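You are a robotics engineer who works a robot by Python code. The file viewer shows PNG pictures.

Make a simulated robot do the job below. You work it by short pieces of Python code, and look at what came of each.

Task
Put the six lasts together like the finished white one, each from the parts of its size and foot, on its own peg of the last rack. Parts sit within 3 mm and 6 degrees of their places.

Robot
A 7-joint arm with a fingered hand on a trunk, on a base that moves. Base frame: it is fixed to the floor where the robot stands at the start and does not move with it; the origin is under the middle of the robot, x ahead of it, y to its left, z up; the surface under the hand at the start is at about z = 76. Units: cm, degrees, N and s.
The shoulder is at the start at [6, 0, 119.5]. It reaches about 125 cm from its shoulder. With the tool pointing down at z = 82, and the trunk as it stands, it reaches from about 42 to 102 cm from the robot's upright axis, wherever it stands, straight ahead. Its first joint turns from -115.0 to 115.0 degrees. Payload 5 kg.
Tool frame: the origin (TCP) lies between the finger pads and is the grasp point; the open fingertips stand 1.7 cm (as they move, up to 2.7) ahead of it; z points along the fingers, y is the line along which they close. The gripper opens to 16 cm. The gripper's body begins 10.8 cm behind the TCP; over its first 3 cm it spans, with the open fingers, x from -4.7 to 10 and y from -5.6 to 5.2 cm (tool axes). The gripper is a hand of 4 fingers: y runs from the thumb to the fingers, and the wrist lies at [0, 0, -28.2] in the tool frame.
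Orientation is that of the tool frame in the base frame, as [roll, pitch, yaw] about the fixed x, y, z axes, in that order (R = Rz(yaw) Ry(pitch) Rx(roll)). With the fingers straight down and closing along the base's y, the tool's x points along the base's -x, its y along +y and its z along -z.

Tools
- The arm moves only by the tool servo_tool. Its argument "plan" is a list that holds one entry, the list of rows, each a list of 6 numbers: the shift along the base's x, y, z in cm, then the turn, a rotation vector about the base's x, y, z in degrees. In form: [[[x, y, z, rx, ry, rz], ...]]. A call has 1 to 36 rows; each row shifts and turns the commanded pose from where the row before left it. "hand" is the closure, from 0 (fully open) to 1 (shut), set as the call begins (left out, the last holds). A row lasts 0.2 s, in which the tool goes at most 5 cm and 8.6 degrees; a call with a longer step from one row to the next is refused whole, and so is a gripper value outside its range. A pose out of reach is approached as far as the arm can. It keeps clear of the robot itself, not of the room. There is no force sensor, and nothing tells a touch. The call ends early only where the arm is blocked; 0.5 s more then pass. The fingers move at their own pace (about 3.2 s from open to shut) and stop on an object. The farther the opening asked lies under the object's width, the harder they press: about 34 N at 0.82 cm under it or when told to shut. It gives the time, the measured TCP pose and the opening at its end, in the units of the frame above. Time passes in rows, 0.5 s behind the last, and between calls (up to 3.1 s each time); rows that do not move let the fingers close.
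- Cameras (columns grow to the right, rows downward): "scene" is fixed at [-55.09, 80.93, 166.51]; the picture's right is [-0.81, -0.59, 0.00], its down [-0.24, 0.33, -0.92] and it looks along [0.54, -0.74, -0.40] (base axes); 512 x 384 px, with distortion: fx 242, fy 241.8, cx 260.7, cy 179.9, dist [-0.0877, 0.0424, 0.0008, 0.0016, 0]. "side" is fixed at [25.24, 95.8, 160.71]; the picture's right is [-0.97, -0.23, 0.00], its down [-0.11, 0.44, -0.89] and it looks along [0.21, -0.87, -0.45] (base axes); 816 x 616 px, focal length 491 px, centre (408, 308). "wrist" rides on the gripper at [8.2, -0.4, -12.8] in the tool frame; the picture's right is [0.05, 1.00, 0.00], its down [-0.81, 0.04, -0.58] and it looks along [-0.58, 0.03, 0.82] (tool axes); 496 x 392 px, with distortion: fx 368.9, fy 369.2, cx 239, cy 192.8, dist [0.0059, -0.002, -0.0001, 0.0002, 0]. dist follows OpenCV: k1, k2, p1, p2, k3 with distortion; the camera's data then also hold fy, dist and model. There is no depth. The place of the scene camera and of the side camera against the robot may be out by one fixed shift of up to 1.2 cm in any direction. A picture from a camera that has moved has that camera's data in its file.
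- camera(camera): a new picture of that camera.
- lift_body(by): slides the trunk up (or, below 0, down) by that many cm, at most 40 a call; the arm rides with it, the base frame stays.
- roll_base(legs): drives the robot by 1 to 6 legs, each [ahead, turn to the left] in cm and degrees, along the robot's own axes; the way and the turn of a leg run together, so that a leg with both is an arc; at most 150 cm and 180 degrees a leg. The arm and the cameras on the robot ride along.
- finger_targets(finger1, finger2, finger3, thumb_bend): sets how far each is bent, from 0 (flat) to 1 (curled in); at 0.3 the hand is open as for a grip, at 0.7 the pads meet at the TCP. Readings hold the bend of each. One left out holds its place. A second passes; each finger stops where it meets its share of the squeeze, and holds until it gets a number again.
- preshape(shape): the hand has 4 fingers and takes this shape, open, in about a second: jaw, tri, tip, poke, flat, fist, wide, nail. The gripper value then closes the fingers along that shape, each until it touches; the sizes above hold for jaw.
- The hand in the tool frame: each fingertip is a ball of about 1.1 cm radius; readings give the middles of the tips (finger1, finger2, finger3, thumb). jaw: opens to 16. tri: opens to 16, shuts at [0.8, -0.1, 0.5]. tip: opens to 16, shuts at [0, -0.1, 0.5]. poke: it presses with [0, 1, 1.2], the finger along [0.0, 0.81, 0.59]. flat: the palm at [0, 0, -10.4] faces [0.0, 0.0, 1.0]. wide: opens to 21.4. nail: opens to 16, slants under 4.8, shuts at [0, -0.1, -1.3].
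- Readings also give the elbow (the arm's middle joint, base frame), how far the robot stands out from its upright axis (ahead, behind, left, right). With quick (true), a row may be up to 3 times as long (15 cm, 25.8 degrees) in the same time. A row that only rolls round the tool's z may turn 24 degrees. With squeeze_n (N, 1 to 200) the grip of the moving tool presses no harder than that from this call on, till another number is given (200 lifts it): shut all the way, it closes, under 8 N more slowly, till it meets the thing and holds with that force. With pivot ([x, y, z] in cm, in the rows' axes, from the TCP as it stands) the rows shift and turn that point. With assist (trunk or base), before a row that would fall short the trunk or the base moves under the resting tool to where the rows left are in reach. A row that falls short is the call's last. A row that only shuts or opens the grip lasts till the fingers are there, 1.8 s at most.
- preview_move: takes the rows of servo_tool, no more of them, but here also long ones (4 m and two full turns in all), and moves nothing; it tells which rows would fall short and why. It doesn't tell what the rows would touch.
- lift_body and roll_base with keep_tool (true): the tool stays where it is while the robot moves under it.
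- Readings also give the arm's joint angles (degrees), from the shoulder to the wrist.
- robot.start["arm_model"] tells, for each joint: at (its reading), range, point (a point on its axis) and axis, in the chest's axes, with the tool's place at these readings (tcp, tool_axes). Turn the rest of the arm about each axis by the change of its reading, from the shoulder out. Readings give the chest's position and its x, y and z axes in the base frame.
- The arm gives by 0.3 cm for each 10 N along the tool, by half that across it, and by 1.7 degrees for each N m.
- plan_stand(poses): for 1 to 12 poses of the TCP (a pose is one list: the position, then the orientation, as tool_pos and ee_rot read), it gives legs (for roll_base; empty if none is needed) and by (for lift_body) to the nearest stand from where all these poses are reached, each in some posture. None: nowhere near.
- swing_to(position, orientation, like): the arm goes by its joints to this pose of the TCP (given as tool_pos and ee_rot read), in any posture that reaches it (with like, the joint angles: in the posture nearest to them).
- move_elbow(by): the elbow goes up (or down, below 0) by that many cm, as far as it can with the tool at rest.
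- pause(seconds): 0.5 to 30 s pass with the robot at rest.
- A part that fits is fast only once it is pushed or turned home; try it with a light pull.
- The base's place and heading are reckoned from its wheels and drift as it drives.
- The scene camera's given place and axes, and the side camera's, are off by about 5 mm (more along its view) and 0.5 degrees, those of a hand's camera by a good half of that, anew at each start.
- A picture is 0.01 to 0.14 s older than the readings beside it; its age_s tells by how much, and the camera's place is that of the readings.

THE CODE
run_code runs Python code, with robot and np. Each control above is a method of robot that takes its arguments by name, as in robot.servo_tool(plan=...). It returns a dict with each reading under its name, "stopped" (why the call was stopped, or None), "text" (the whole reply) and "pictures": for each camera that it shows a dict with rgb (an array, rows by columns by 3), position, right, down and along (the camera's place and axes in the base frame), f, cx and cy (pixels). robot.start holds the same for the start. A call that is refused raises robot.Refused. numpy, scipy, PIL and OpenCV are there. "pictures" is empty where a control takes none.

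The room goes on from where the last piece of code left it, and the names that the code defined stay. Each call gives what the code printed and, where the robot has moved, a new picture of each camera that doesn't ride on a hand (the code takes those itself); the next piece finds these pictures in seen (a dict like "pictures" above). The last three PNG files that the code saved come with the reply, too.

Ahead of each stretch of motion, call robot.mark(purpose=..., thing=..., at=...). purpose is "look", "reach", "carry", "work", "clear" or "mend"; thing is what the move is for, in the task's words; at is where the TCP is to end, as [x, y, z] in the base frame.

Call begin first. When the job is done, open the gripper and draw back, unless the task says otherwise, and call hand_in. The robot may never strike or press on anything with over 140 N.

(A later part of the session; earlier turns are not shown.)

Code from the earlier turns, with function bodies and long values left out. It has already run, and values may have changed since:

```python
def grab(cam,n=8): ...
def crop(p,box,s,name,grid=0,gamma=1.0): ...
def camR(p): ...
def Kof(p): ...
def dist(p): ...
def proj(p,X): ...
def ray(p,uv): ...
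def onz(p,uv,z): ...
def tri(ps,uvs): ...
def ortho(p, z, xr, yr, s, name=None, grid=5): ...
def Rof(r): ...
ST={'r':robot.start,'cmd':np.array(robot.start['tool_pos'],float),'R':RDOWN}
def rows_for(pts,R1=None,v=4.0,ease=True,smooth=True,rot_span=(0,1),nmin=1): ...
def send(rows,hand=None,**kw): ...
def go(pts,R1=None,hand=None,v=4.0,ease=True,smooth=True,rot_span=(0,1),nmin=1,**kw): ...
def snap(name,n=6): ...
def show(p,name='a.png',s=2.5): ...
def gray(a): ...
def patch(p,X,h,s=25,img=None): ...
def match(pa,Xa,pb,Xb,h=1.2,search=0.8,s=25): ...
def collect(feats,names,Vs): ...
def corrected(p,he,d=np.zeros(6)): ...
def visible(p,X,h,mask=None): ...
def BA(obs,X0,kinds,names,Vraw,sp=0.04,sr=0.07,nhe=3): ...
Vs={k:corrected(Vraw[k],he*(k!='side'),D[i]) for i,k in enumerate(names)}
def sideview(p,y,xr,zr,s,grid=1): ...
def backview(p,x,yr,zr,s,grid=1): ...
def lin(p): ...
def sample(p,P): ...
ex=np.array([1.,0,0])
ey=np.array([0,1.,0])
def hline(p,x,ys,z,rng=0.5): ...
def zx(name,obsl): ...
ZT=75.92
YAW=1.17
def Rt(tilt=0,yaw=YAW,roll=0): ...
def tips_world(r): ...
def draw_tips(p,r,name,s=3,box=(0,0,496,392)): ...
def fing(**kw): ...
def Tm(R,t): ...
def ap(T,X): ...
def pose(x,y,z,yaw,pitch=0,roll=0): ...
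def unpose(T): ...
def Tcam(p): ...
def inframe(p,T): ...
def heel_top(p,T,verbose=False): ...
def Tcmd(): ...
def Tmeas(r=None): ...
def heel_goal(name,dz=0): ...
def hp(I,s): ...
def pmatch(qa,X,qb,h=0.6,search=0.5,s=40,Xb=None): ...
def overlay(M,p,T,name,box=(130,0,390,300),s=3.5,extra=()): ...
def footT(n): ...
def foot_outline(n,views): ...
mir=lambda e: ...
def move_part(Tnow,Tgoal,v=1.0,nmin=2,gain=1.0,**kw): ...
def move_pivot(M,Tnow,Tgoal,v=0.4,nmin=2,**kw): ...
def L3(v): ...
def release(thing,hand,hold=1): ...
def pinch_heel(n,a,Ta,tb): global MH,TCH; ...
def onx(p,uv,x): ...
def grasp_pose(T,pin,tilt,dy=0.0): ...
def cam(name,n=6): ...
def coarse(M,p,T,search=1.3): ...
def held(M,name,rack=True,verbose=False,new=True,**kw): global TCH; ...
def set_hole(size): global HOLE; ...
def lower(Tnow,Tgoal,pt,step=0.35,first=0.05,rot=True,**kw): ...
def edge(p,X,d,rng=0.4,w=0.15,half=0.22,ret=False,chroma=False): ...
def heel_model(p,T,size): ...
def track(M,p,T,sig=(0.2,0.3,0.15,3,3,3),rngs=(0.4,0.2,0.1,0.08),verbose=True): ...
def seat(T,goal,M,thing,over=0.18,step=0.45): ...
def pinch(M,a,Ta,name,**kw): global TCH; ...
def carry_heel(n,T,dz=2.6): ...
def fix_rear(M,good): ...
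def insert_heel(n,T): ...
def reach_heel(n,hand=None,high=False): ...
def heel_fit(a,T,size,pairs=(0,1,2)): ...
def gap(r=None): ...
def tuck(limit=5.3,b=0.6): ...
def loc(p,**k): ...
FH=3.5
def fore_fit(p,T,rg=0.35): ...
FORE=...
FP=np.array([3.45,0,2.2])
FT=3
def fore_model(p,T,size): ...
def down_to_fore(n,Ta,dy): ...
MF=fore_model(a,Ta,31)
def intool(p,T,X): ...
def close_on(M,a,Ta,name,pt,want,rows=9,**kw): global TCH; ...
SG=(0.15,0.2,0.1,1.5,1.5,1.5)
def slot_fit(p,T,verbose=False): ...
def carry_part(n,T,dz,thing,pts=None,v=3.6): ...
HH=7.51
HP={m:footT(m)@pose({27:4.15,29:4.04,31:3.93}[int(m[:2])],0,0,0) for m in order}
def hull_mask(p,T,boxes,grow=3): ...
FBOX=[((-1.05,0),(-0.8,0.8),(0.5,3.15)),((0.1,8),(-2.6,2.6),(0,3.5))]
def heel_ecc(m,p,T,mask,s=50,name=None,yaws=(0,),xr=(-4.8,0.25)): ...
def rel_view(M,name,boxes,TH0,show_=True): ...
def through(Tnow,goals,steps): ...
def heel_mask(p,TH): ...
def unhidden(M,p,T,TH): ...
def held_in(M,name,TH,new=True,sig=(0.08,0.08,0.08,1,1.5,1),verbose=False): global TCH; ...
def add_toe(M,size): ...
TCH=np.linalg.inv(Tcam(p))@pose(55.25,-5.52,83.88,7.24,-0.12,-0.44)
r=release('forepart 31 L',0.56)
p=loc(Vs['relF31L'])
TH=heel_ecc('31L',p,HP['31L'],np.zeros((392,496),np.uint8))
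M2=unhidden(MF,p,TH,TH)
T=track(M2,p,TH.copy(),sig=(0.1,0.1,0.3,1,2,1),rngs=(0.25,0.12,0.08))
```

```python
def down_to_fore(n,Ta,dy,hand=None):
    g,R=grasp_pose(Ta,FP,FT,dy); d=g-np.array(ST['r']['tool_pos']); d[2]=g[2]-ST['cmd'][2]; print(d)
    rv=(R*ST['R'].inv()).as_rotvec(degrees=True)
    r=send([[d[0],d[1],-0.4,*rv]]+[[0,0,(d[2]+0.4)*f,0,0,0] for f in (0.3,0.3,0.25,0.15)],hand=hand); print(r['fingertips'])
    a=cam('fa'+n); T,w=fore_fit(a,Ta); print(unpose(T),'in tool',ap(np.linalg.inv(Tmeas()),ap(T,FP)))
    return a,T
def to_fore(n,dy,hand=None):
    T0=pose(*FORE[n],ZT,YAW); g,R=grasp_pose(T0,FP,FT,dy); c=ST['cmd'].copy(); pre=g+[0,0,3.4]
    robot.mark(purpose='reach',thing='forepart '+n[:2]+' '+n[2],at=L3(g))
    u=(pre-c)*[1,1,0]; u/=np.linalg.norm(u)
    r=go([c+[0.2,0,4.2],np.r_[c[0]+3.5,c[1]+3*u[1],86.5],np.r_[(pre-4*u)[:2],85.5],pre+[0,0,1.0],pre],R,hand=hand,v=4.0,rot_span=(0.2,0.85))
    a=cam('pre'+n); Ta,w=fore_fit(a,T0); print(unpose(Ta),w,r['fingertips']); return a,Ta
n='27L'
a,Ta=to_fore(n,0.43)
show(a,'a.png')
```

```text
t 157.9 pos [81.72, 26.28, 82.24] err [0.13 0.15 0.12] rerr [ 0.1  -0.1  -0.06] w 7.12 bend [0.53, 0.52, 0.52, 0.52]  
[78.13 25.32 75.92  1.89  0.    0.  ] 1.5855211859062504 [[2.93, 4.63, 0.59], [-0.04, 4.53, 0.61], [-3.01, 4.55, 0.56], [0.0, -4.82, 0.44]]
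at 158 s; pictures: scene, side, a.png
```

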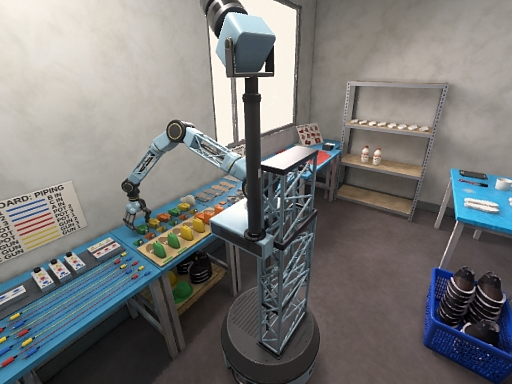

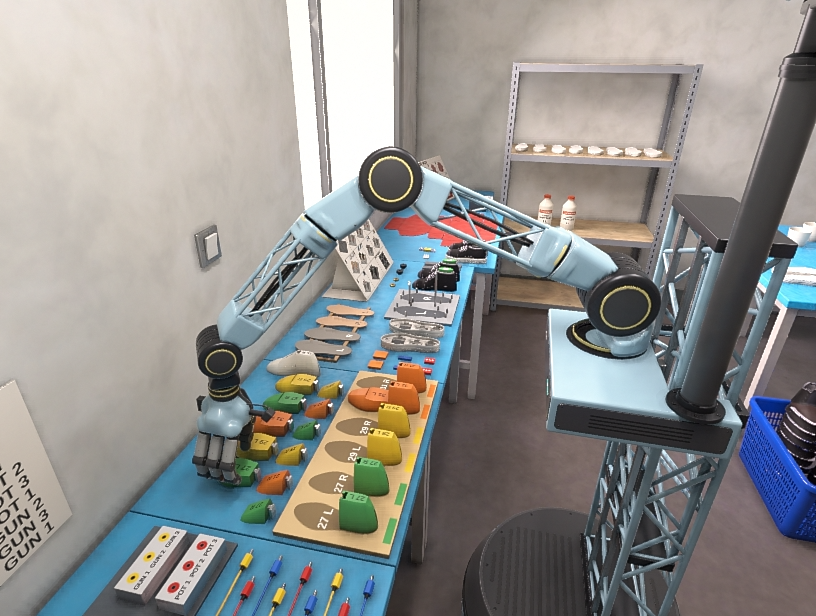

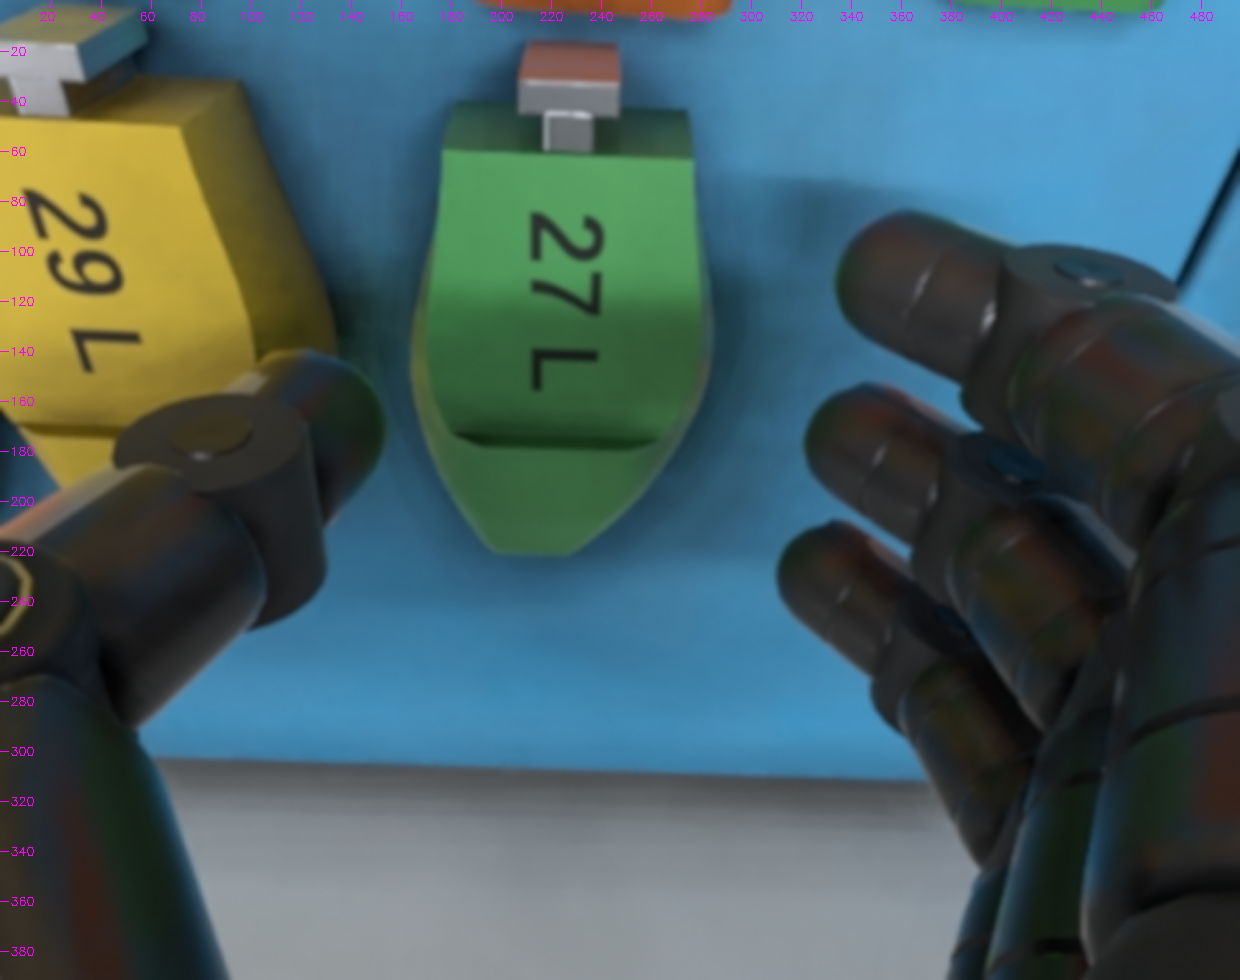

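```python
def fore_top(p,T,name='b.png',z=FH):
    q=inframe(p,T); ortho(q,z,(-2,10),(-9,5),70,name,grid=1)
fore_top(a,Ta)
q=inframe(a,Ta)
for x in (0.5,2.5,3.45,4.5):
    print(x,[edge(q,[x,s*(2.1+0.12*x),FH],s*ey,0.4,0.1,0.13)[1] for s in(-1,1)])
print(edge(q,[5.7,0,FH],ex,0.2,0.25,0.13),edge(q,[6.0,0,FH],ex,0.1,0.25,0.13))
print('in tool',ap(np.linalg.inv(Tmeas()),ap(Ta,FP)))
```

```text
0.5 [np.float64(-2.067772110854344), np.float64(2.104168428342558)]
2.5 [np.float64(-2.4243130360571286), np.float64(2.4501268288927123)]
3.45 [np.float64(-2.8130192969923167), np.float64(2.764308162120578)]
4.5 [np.float64(-2.8984559625496025), np.float64(2.6887805249603467)]
[5.93 0.   3.5 ] [5.93 0.   3.5 ]
in tool [ 0.38 -0.85  4.1 ]
at 158 s; pictures: b.png
```

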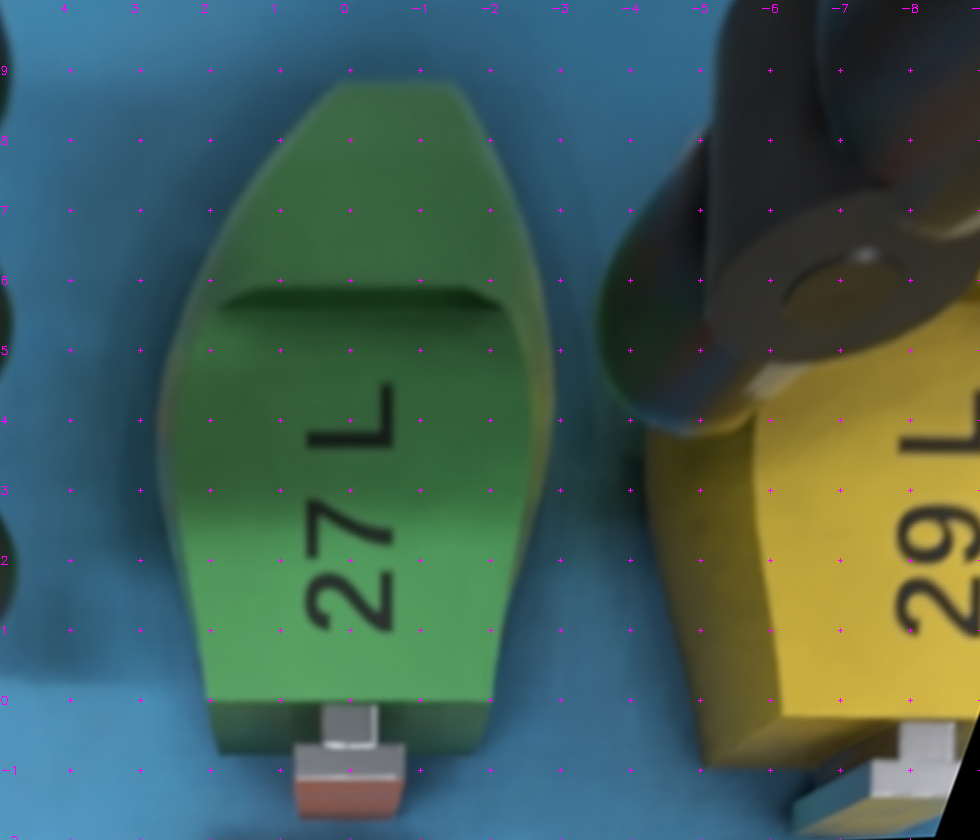

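```python
a,Ta=down_to_fore(n,Ta,0.47,hand=0.59)
show(a,'a.png')
```

```text
[-0.19 -0.38 -3.4 ]
t 159.4 pos [81.59, 25.72, 78.72] err [ 0.19 -0.03  0.  ] rerr [0.1  0.   0.12] w 6.47 bend [0.54, 0.54, 0.54, 0.54]  
[[3.05, 4.3, 0.54], [0.04, 4.37, 0.52], [-3.05, 4.31, 0.64], [-0.01, -4.51, 0.43]]
[78.02 25.35 75.92  1.91  0.    0.  ] in tool [ 0.16 -0.25  0.59]
at 159 s; pictures: scene, side, a.png
```

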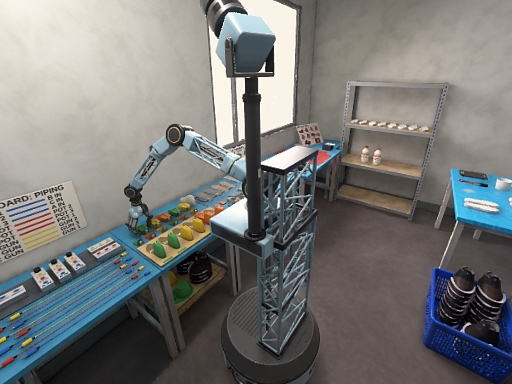

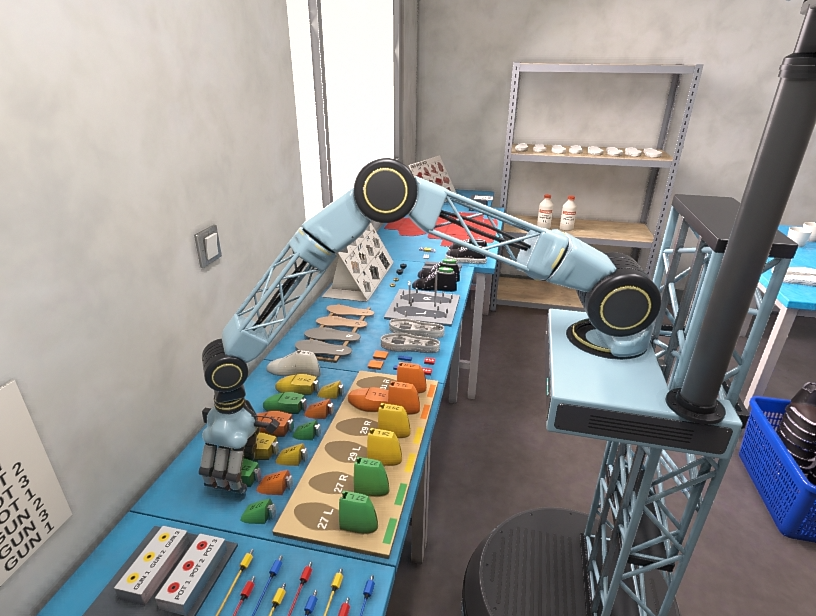

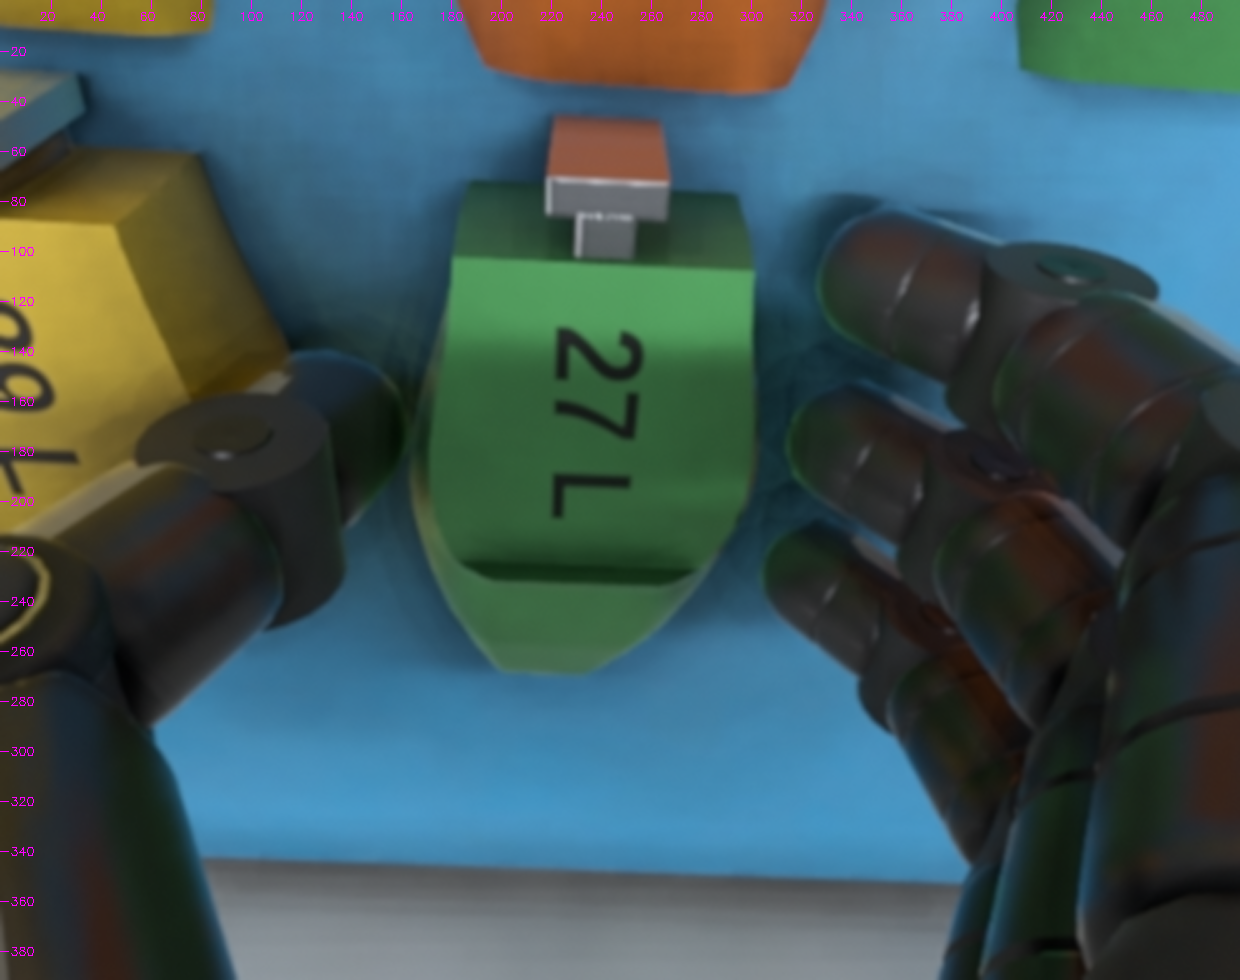

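```python
MF=fore_model(a,Ta,27); add_toe(MF,27); MFS={'27L':MF}
p,T=close_on(MF,a,Ta,'fb'+n,[0,0,2.0],[3.5,-0.15,0])
overlay(MF,p,T,'b.png'); print(MF['fit'])
```

```text
centre [ 0.08 -0.04  0.  ]
t 161.9 pos [81.54, 25.82, 78.71] err [ 0.06  0.1  -0.01] rerr [ 0.3  -0.09  0.03] w 4.95 bend [0.6, 0.57, 0.6, 0.56]  
[[2.97, 3.0, 0.53], [-0.03, 3.51, 0.6], [-2.97, 3.02, 0.58], [-0.01, -3.9, 0.38]]
part [78.08 25.32 75.86  2.38  0.22 -0.52] in-hand change [ 0.01 -0.04  0.  ] [ 0.5   0.32 -0.65]
(3, 0.2183468357693984)
at 162 s; pictures: scene, side, b.png
```

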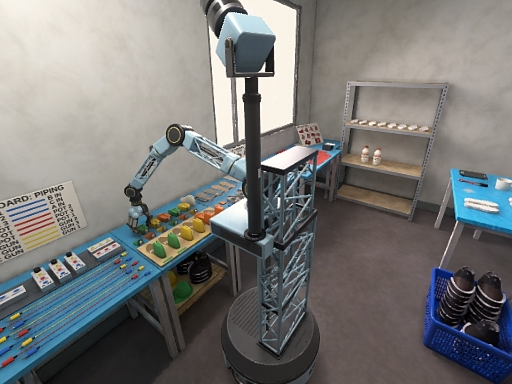

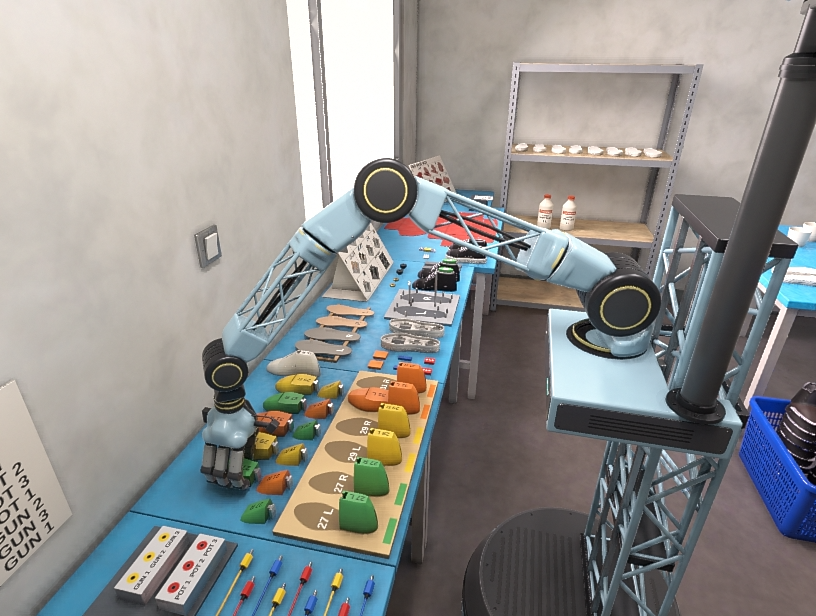

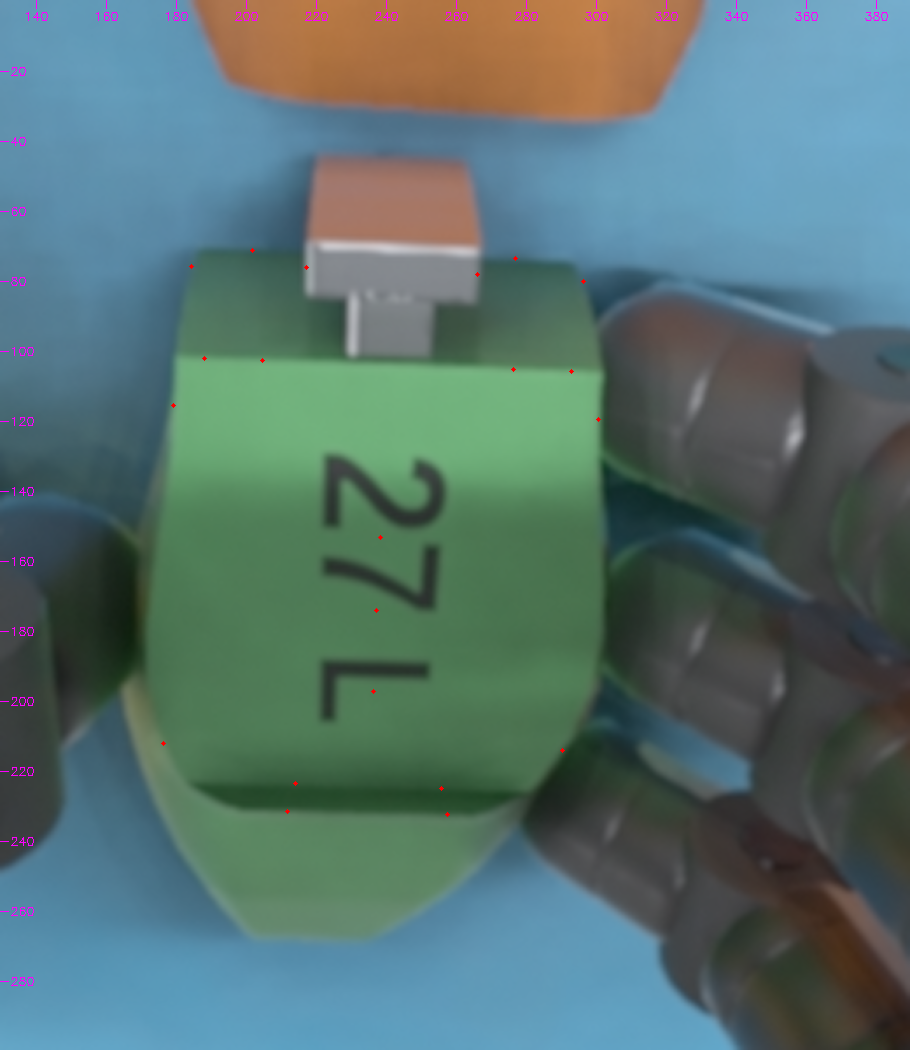

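```python
def sag(T,pitch=1.5,roll=-0.5,pv=None):
    pv=FP if pv is None else pv
    return T@Tm(np.eye(3),pv)@pose(0,0,0,0,pitch,roll)@Tm(np.eye(3),-pv)
carry_part(n,sag(T),HH+0.6,'forepart 27 L')
p,T=held(MF,'fc'+n,sig=(0.15,0.2,0.1,2.5,2.5,2.5)); p,T=held(MF,'fc'+n,new=False,sig=SG); print(MF['fit'])
TH=heel_ecc(n,p,HP[n],hull_mask(p,T,FBOX),yaws=(-5,0,5),name='c.png'); print('rel',unpose(np.linalg.inv(TH)@T))
overlay(MF,p,T,'b.png',extra=ap(TH,[[-1.12,.84,HH],[-1.12,-.84,HH],[-.47,.84,HH],[-.47,-.84,HH],[0,1.1,HH],[0,-1.1,HH]]));
```

```text
t 164.8 pos [58.24, 32.56, 88.32] err [ 0.12  0.11 -0.04] rerr [0.16 0.11 0.21] w 4.93 bend [0.6, 0.57, 0.6, 0.56]  
[[2.97, 3.0, 0.53], [-0.03, 3.51, 0.6], [-2.98, 3.0, 0.75], [-0.01, -3.9, 0.38]]
loc 15 [-0.04  0.03  0.    0.05  0.09  0.09] rms px 0.15
part [54.91 32.32 85.46  1.43 -0.4   0.82] in-hand change [-0.    0.01  0.  ] [0.09 0.63 0.16]
part [54.91 32.32 85.46  1.43 -0.4   0.82] in-hand change [-0. -0.  0.] [ 0.  0. -0.]
(3, 0.5368382685345998)
heel 27L vs nominal [ 0.04 -0.07 -0.71] ncc 0.96 area 2.4
rel [ 0.14  0.23  8.08  0.97 -0.4   0.82]
at 165 s; pictures: scene, side, c.png, b.png
```

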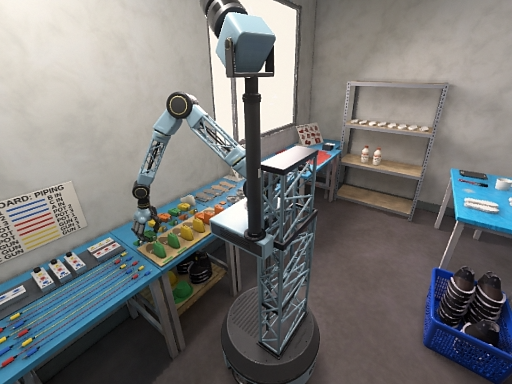

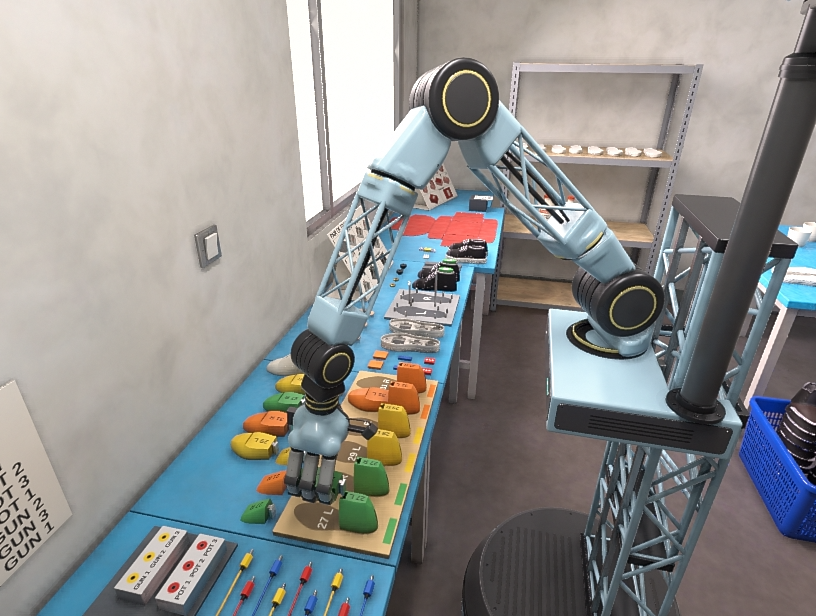

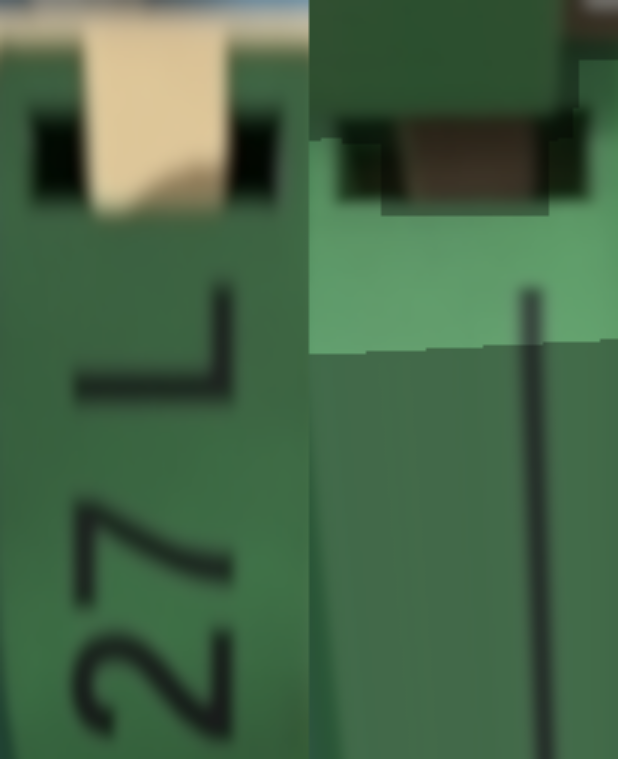

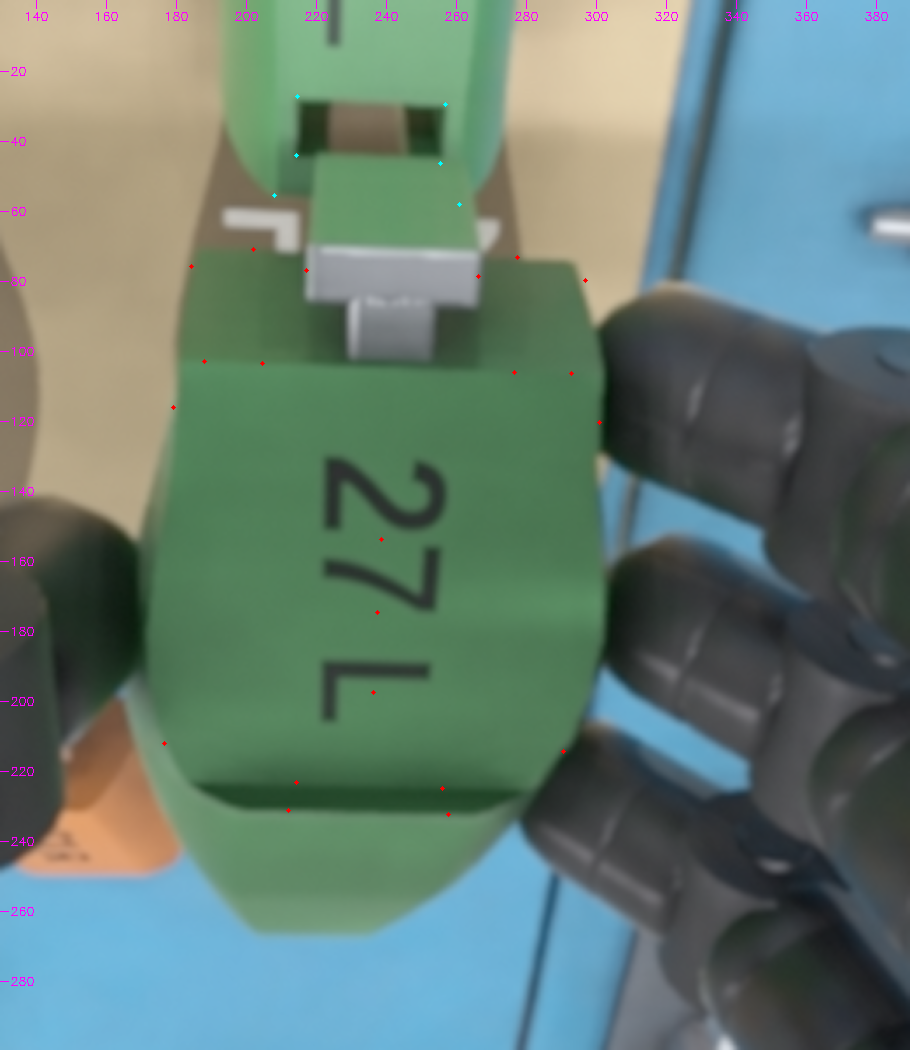

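```python
robot.mark(purpose='work',thing='forepart 27 L',at=L3(ST['cmd']-[0,0,HH+0.6]))
TH=TH@pose(-0.8,0,0,0.3)@pose(0.8,0,0,0)
move_part(T,TH@pose(0.02,-0.02,HH+0.1,0),v=0.5)
p,T,TH,e=rel_view(MF,'fd'+n,FBOX,TH)
```

```text
t 165.7 pos [58.08, 32.26, 87.79] err [ 0.06  0.05 -0.08] rerr [ 0.29 -0.18  0.03] w 4.93 bend [0.6, 0.57, 0.6, 0.56]  
loc 14 [-0.04 -0.04  0.01 -0.02  0.08  0.03] rms px 0.13
part [54.72 32.06 85.01  0.78 -0.4  -0.52] in-hand change [-0.02 -0.01  0.02] [ 0.04  0.01 -0.44]
heel 27L vs nominal [-0.01 -0.09 -0.87] ncc 0.94 area 2.5
rel [-0.   -0.01  7.63  0.49 -0.4  -0.52] fit (3, 0.5871583904401981)
at 166 s; pictures: scene, side, b.png
```

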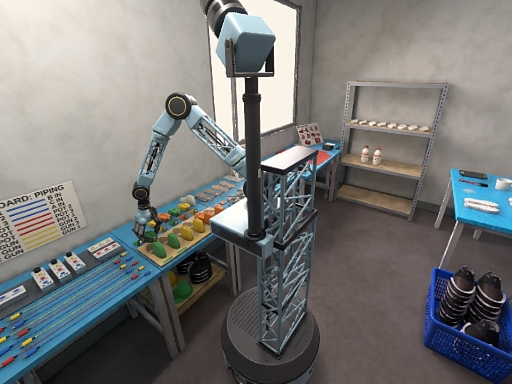

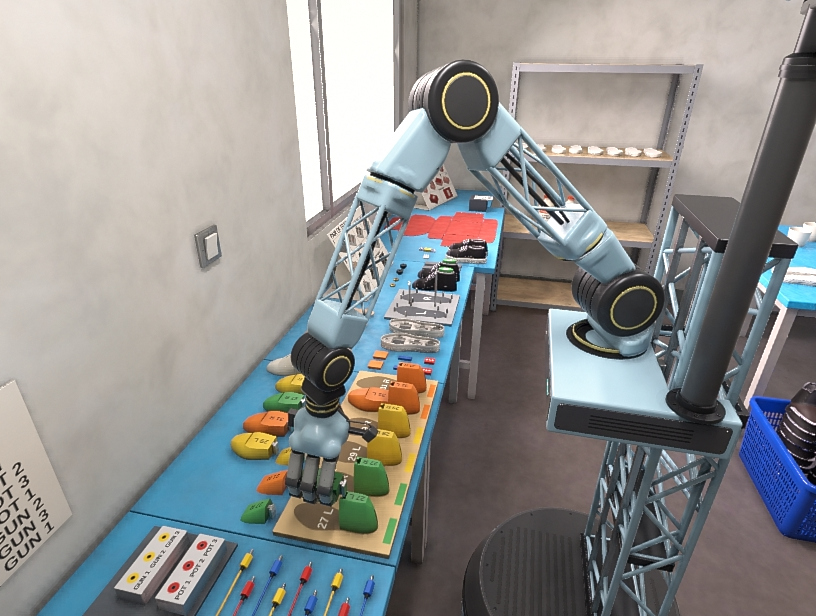

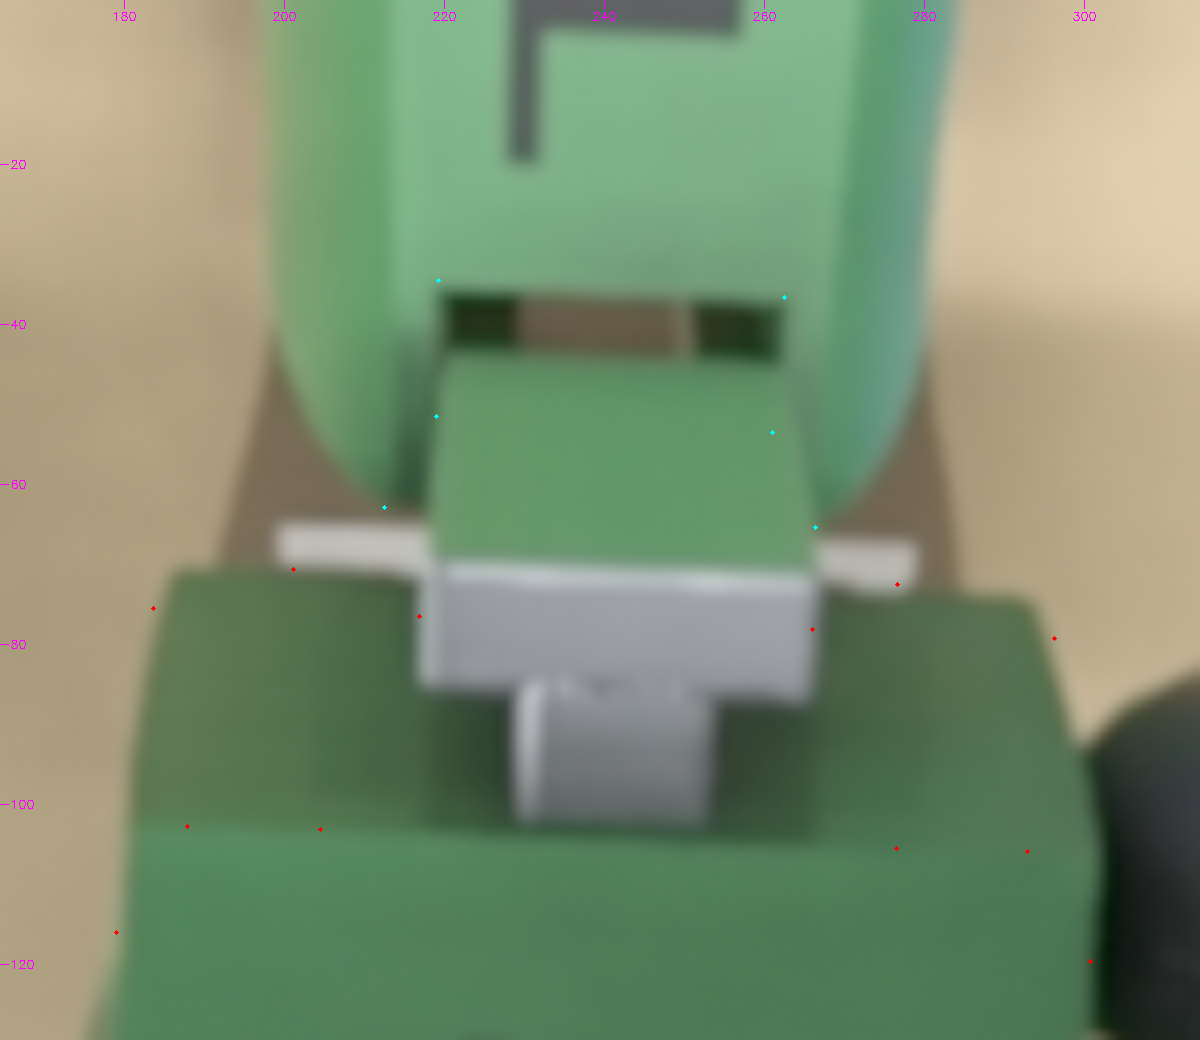

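```python
lower(T,TH@pose(0.02,-0.02,HH-1.1,0),FP,step=0.3,rot=False)
p,T,TH,e=rel_view(MF,'fe'+n,FBOX,TH)
```

```text
shift [ 0.04 -0.06 -1.24] turn [0. 0. 0.]
t 167.0 pos [58.19, 32.12, 86.44] err [ 0.13 -0.04 -0.19] rerr [ 0.29 -0.18  0.03] w 4.93 bend [0.6, 0.57, 0.6, 0.56]  
loc 12 [ 0.04 -0.05 -0.02 -0.02 -0.01  0.05] rms px 0.36
part [54.76 31.91 83.63  0.62 -0.46 -0.41] in-hand change [ 0.02 -0.   -0.03] [-0.04 -0.01  0.21]
heel 27L vs nominal [-0.02 -0.21 -2.93] ncc 0.97 area 2.7
rel [ 0.05 -0.04  6.25  2.39 -0.46 -0.41] fit (3, 0.41182282580946306)
at 167 s; pictures: scene, side, b.png
```

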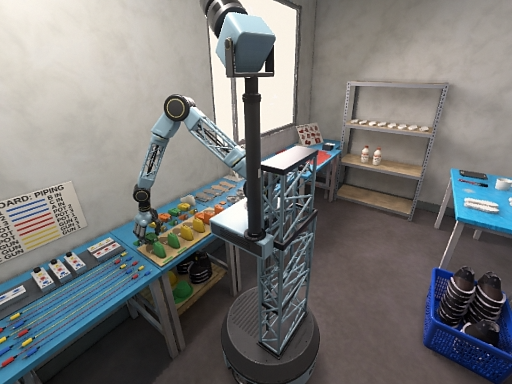

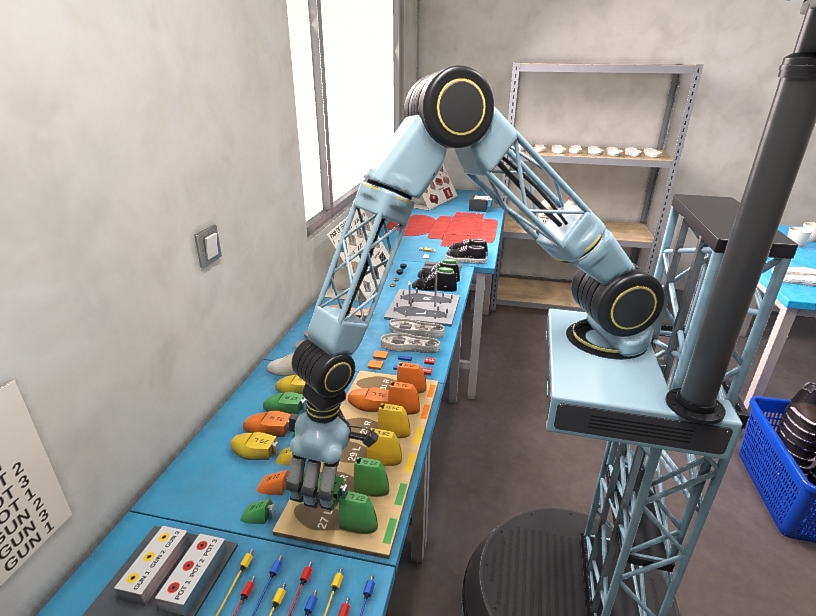

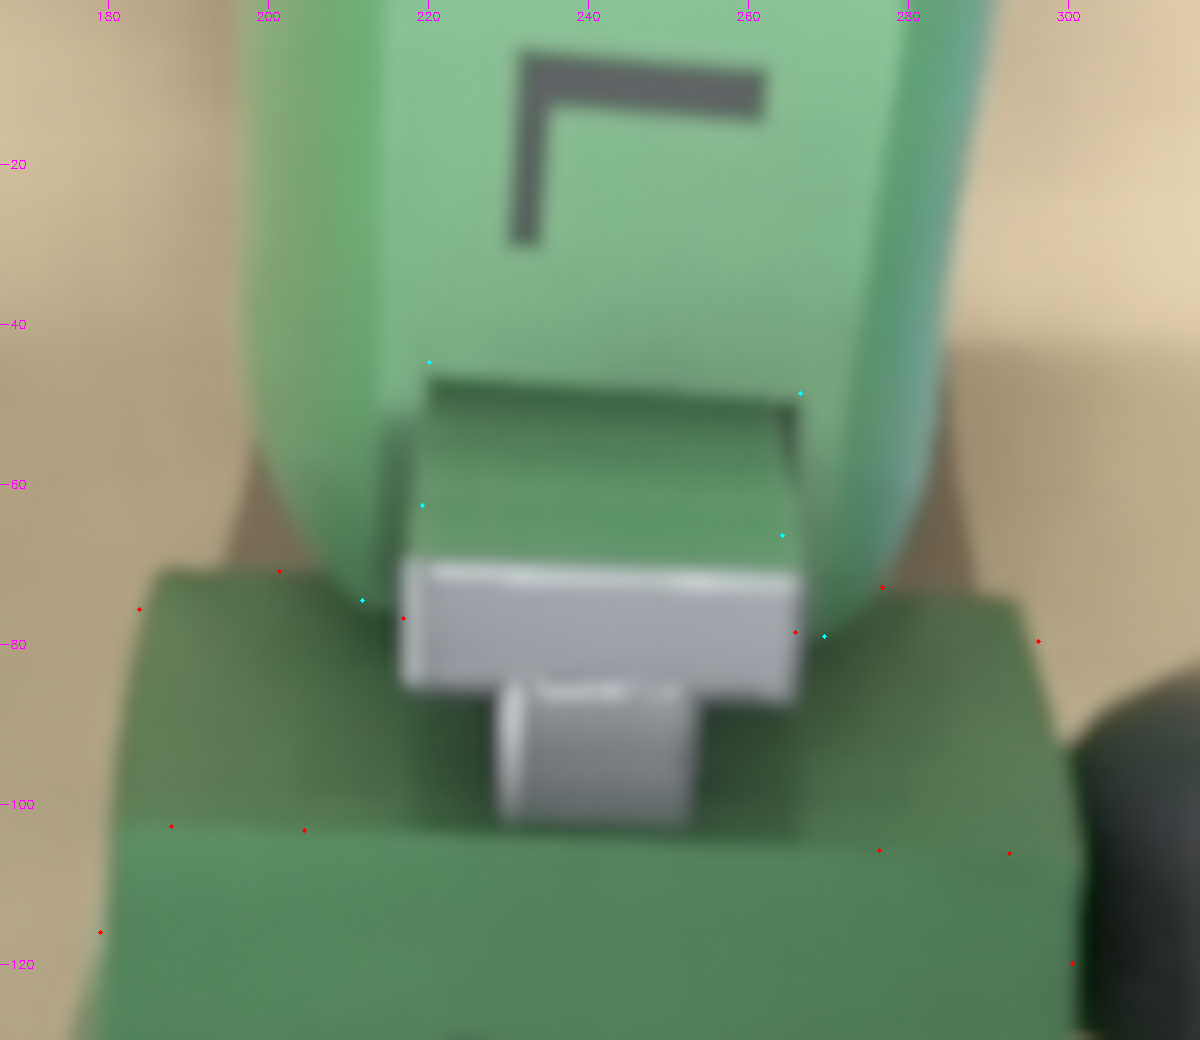

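```python
through(T,[HP[n]@pose(.02,-.04,4.6,0),HP[n]@pose(.02,-.03,0.6,0),HP[n]@pose(.02,-.03,-0.22,0)],[3,6,3])
def seated(M,name):
    p=loc(cam(name)); Vs[name]=p
    TH=heel_ecc(n,p,HP[n],np.zeros((392,496),np.uint8),yaws=(-3,0,3))
    overlay(M,p,TH,'b.png',box=(130,110,370,300),s=5)
    print('part by hand',unpose(np.linalg.inv(TH)@Tcam(p)@TCH)); return p,TH
p,TH=seated(MF,'ff'+n)
```

```text
t 169.8 pos [58.17, 32.49, 80.26] err [0.1  0.09 0.13] rerr [ 0.19 -0.25  0.1 ] w 4.93 bend [0.6, 0.57, 0.6, 0.56]  
loc 9 [ 0.03 -0.01  0.07  0.03 -0.04 -0.01] rms px 0.11
heel 27L vs nominal [ 0.03 -0.01 -0.13] ncc 0.93 area 6.6
part by hand [0.04 0.01 0.03 0.18 0.07 0.06]
at 170 s; pictures: scene, side, b.png
```

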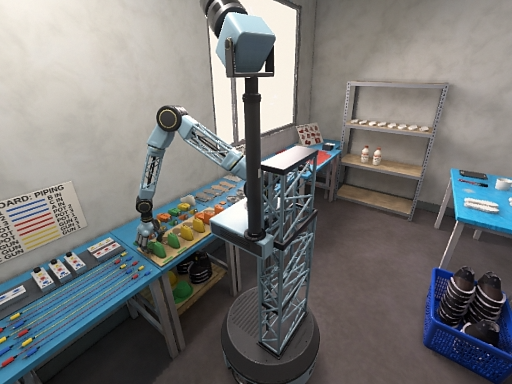

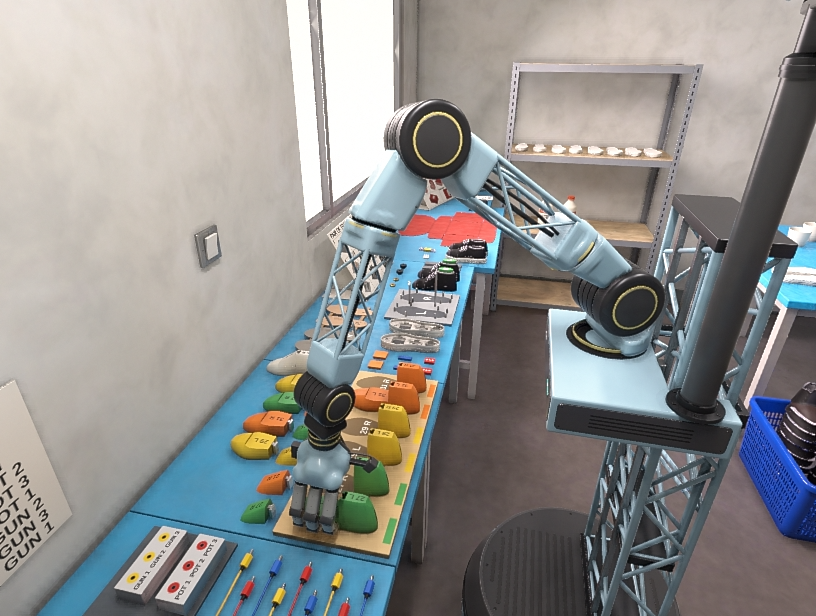

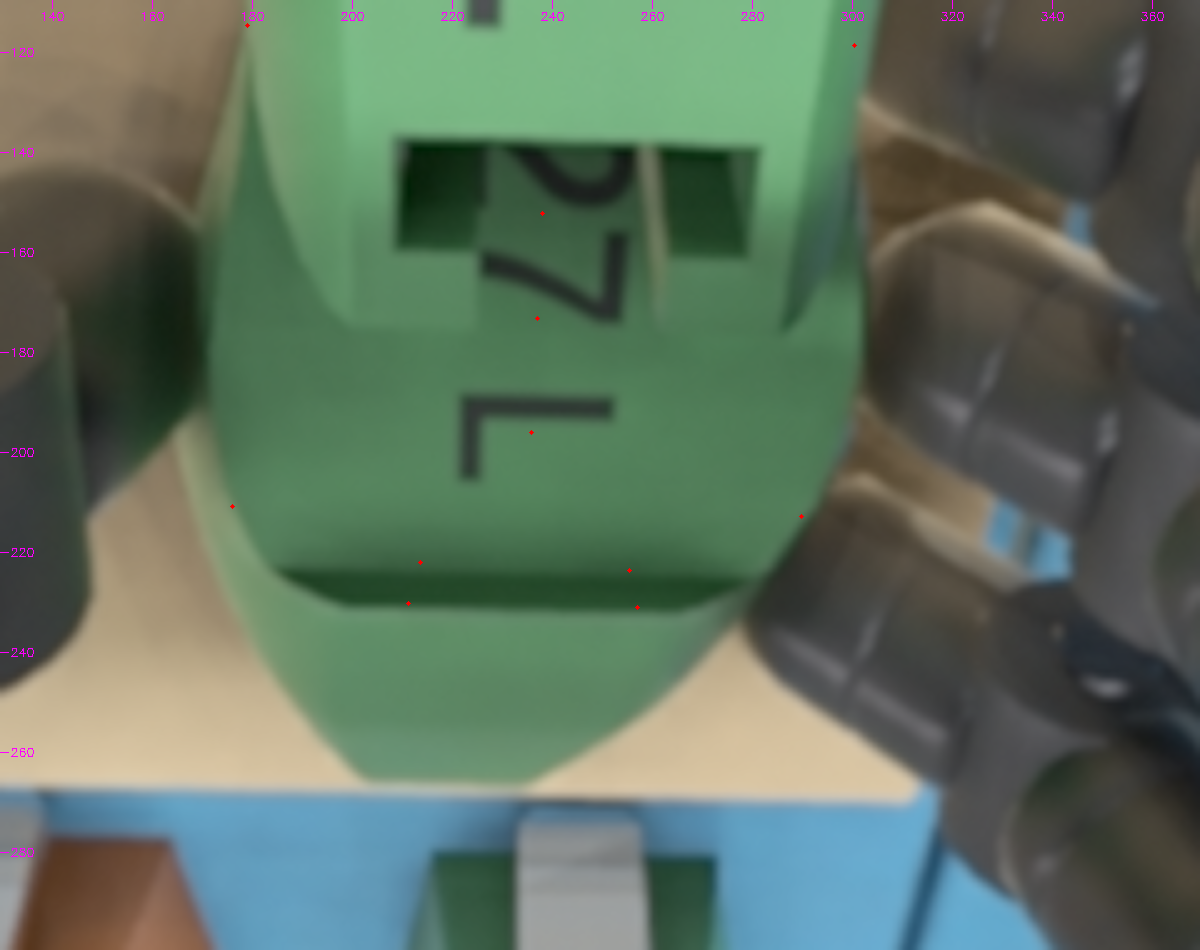

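```python
r=release('forepart 27 L',0.57); print(r['fingertips'])
p,TH=seated(MF,'relF'+n)
n='29L'
a,Ta=to_fore(n,0.3)
fore_top(a,Ta,'c.png'); print('in tool',ap(np.linalg.inv(Tmeas()),ap(Ta,FP)))
```

```text
t 171.4 pos [58.18, 32.46, 80.27] err [0.11 0.06 0.14] rerr [ 0.19 -0.25  0.1 ] w 6.95 bend [0.53, 0.53, 0.53, 0.53]  
[[2.96, 4.35, 0.69], [0.07, 4.49, 0.59], [-3.01, 4.52, 0.72], [-0.03, -4.83, 0.36]]
loc 10 [ 0.04 -0.01  0.06  0.04 -0.05 -0.03] rms px 0.08
heel 27L vs nominal [ 0.03 -0.02 -0.16] ncc 0.93 area 6.6
part by hand [ 0.05 -0.02  0.03  0.17  0.03  0.07]
t 174.2 pos [81.81, 17.31, 82.27] err [0.16 0.06 0.15] rerr [ 0.3  -0.09  0.15] w 6.87 bend [0.53, 0.53, 0.53, 0.53]  
[78.23 16.54 75.92  1.73  0.    0.  ] 1.592255794297246 [[2.96, 4.51, 0.63], [0.07, 4.49, 0.59], [-3.01, 4.52, 0.72], [-0.01, -4.71, 0.4]]
in tool [ 0.37 -0.69  4.13]
at 174 s; pictures: scene, side, b.png, c.png
```

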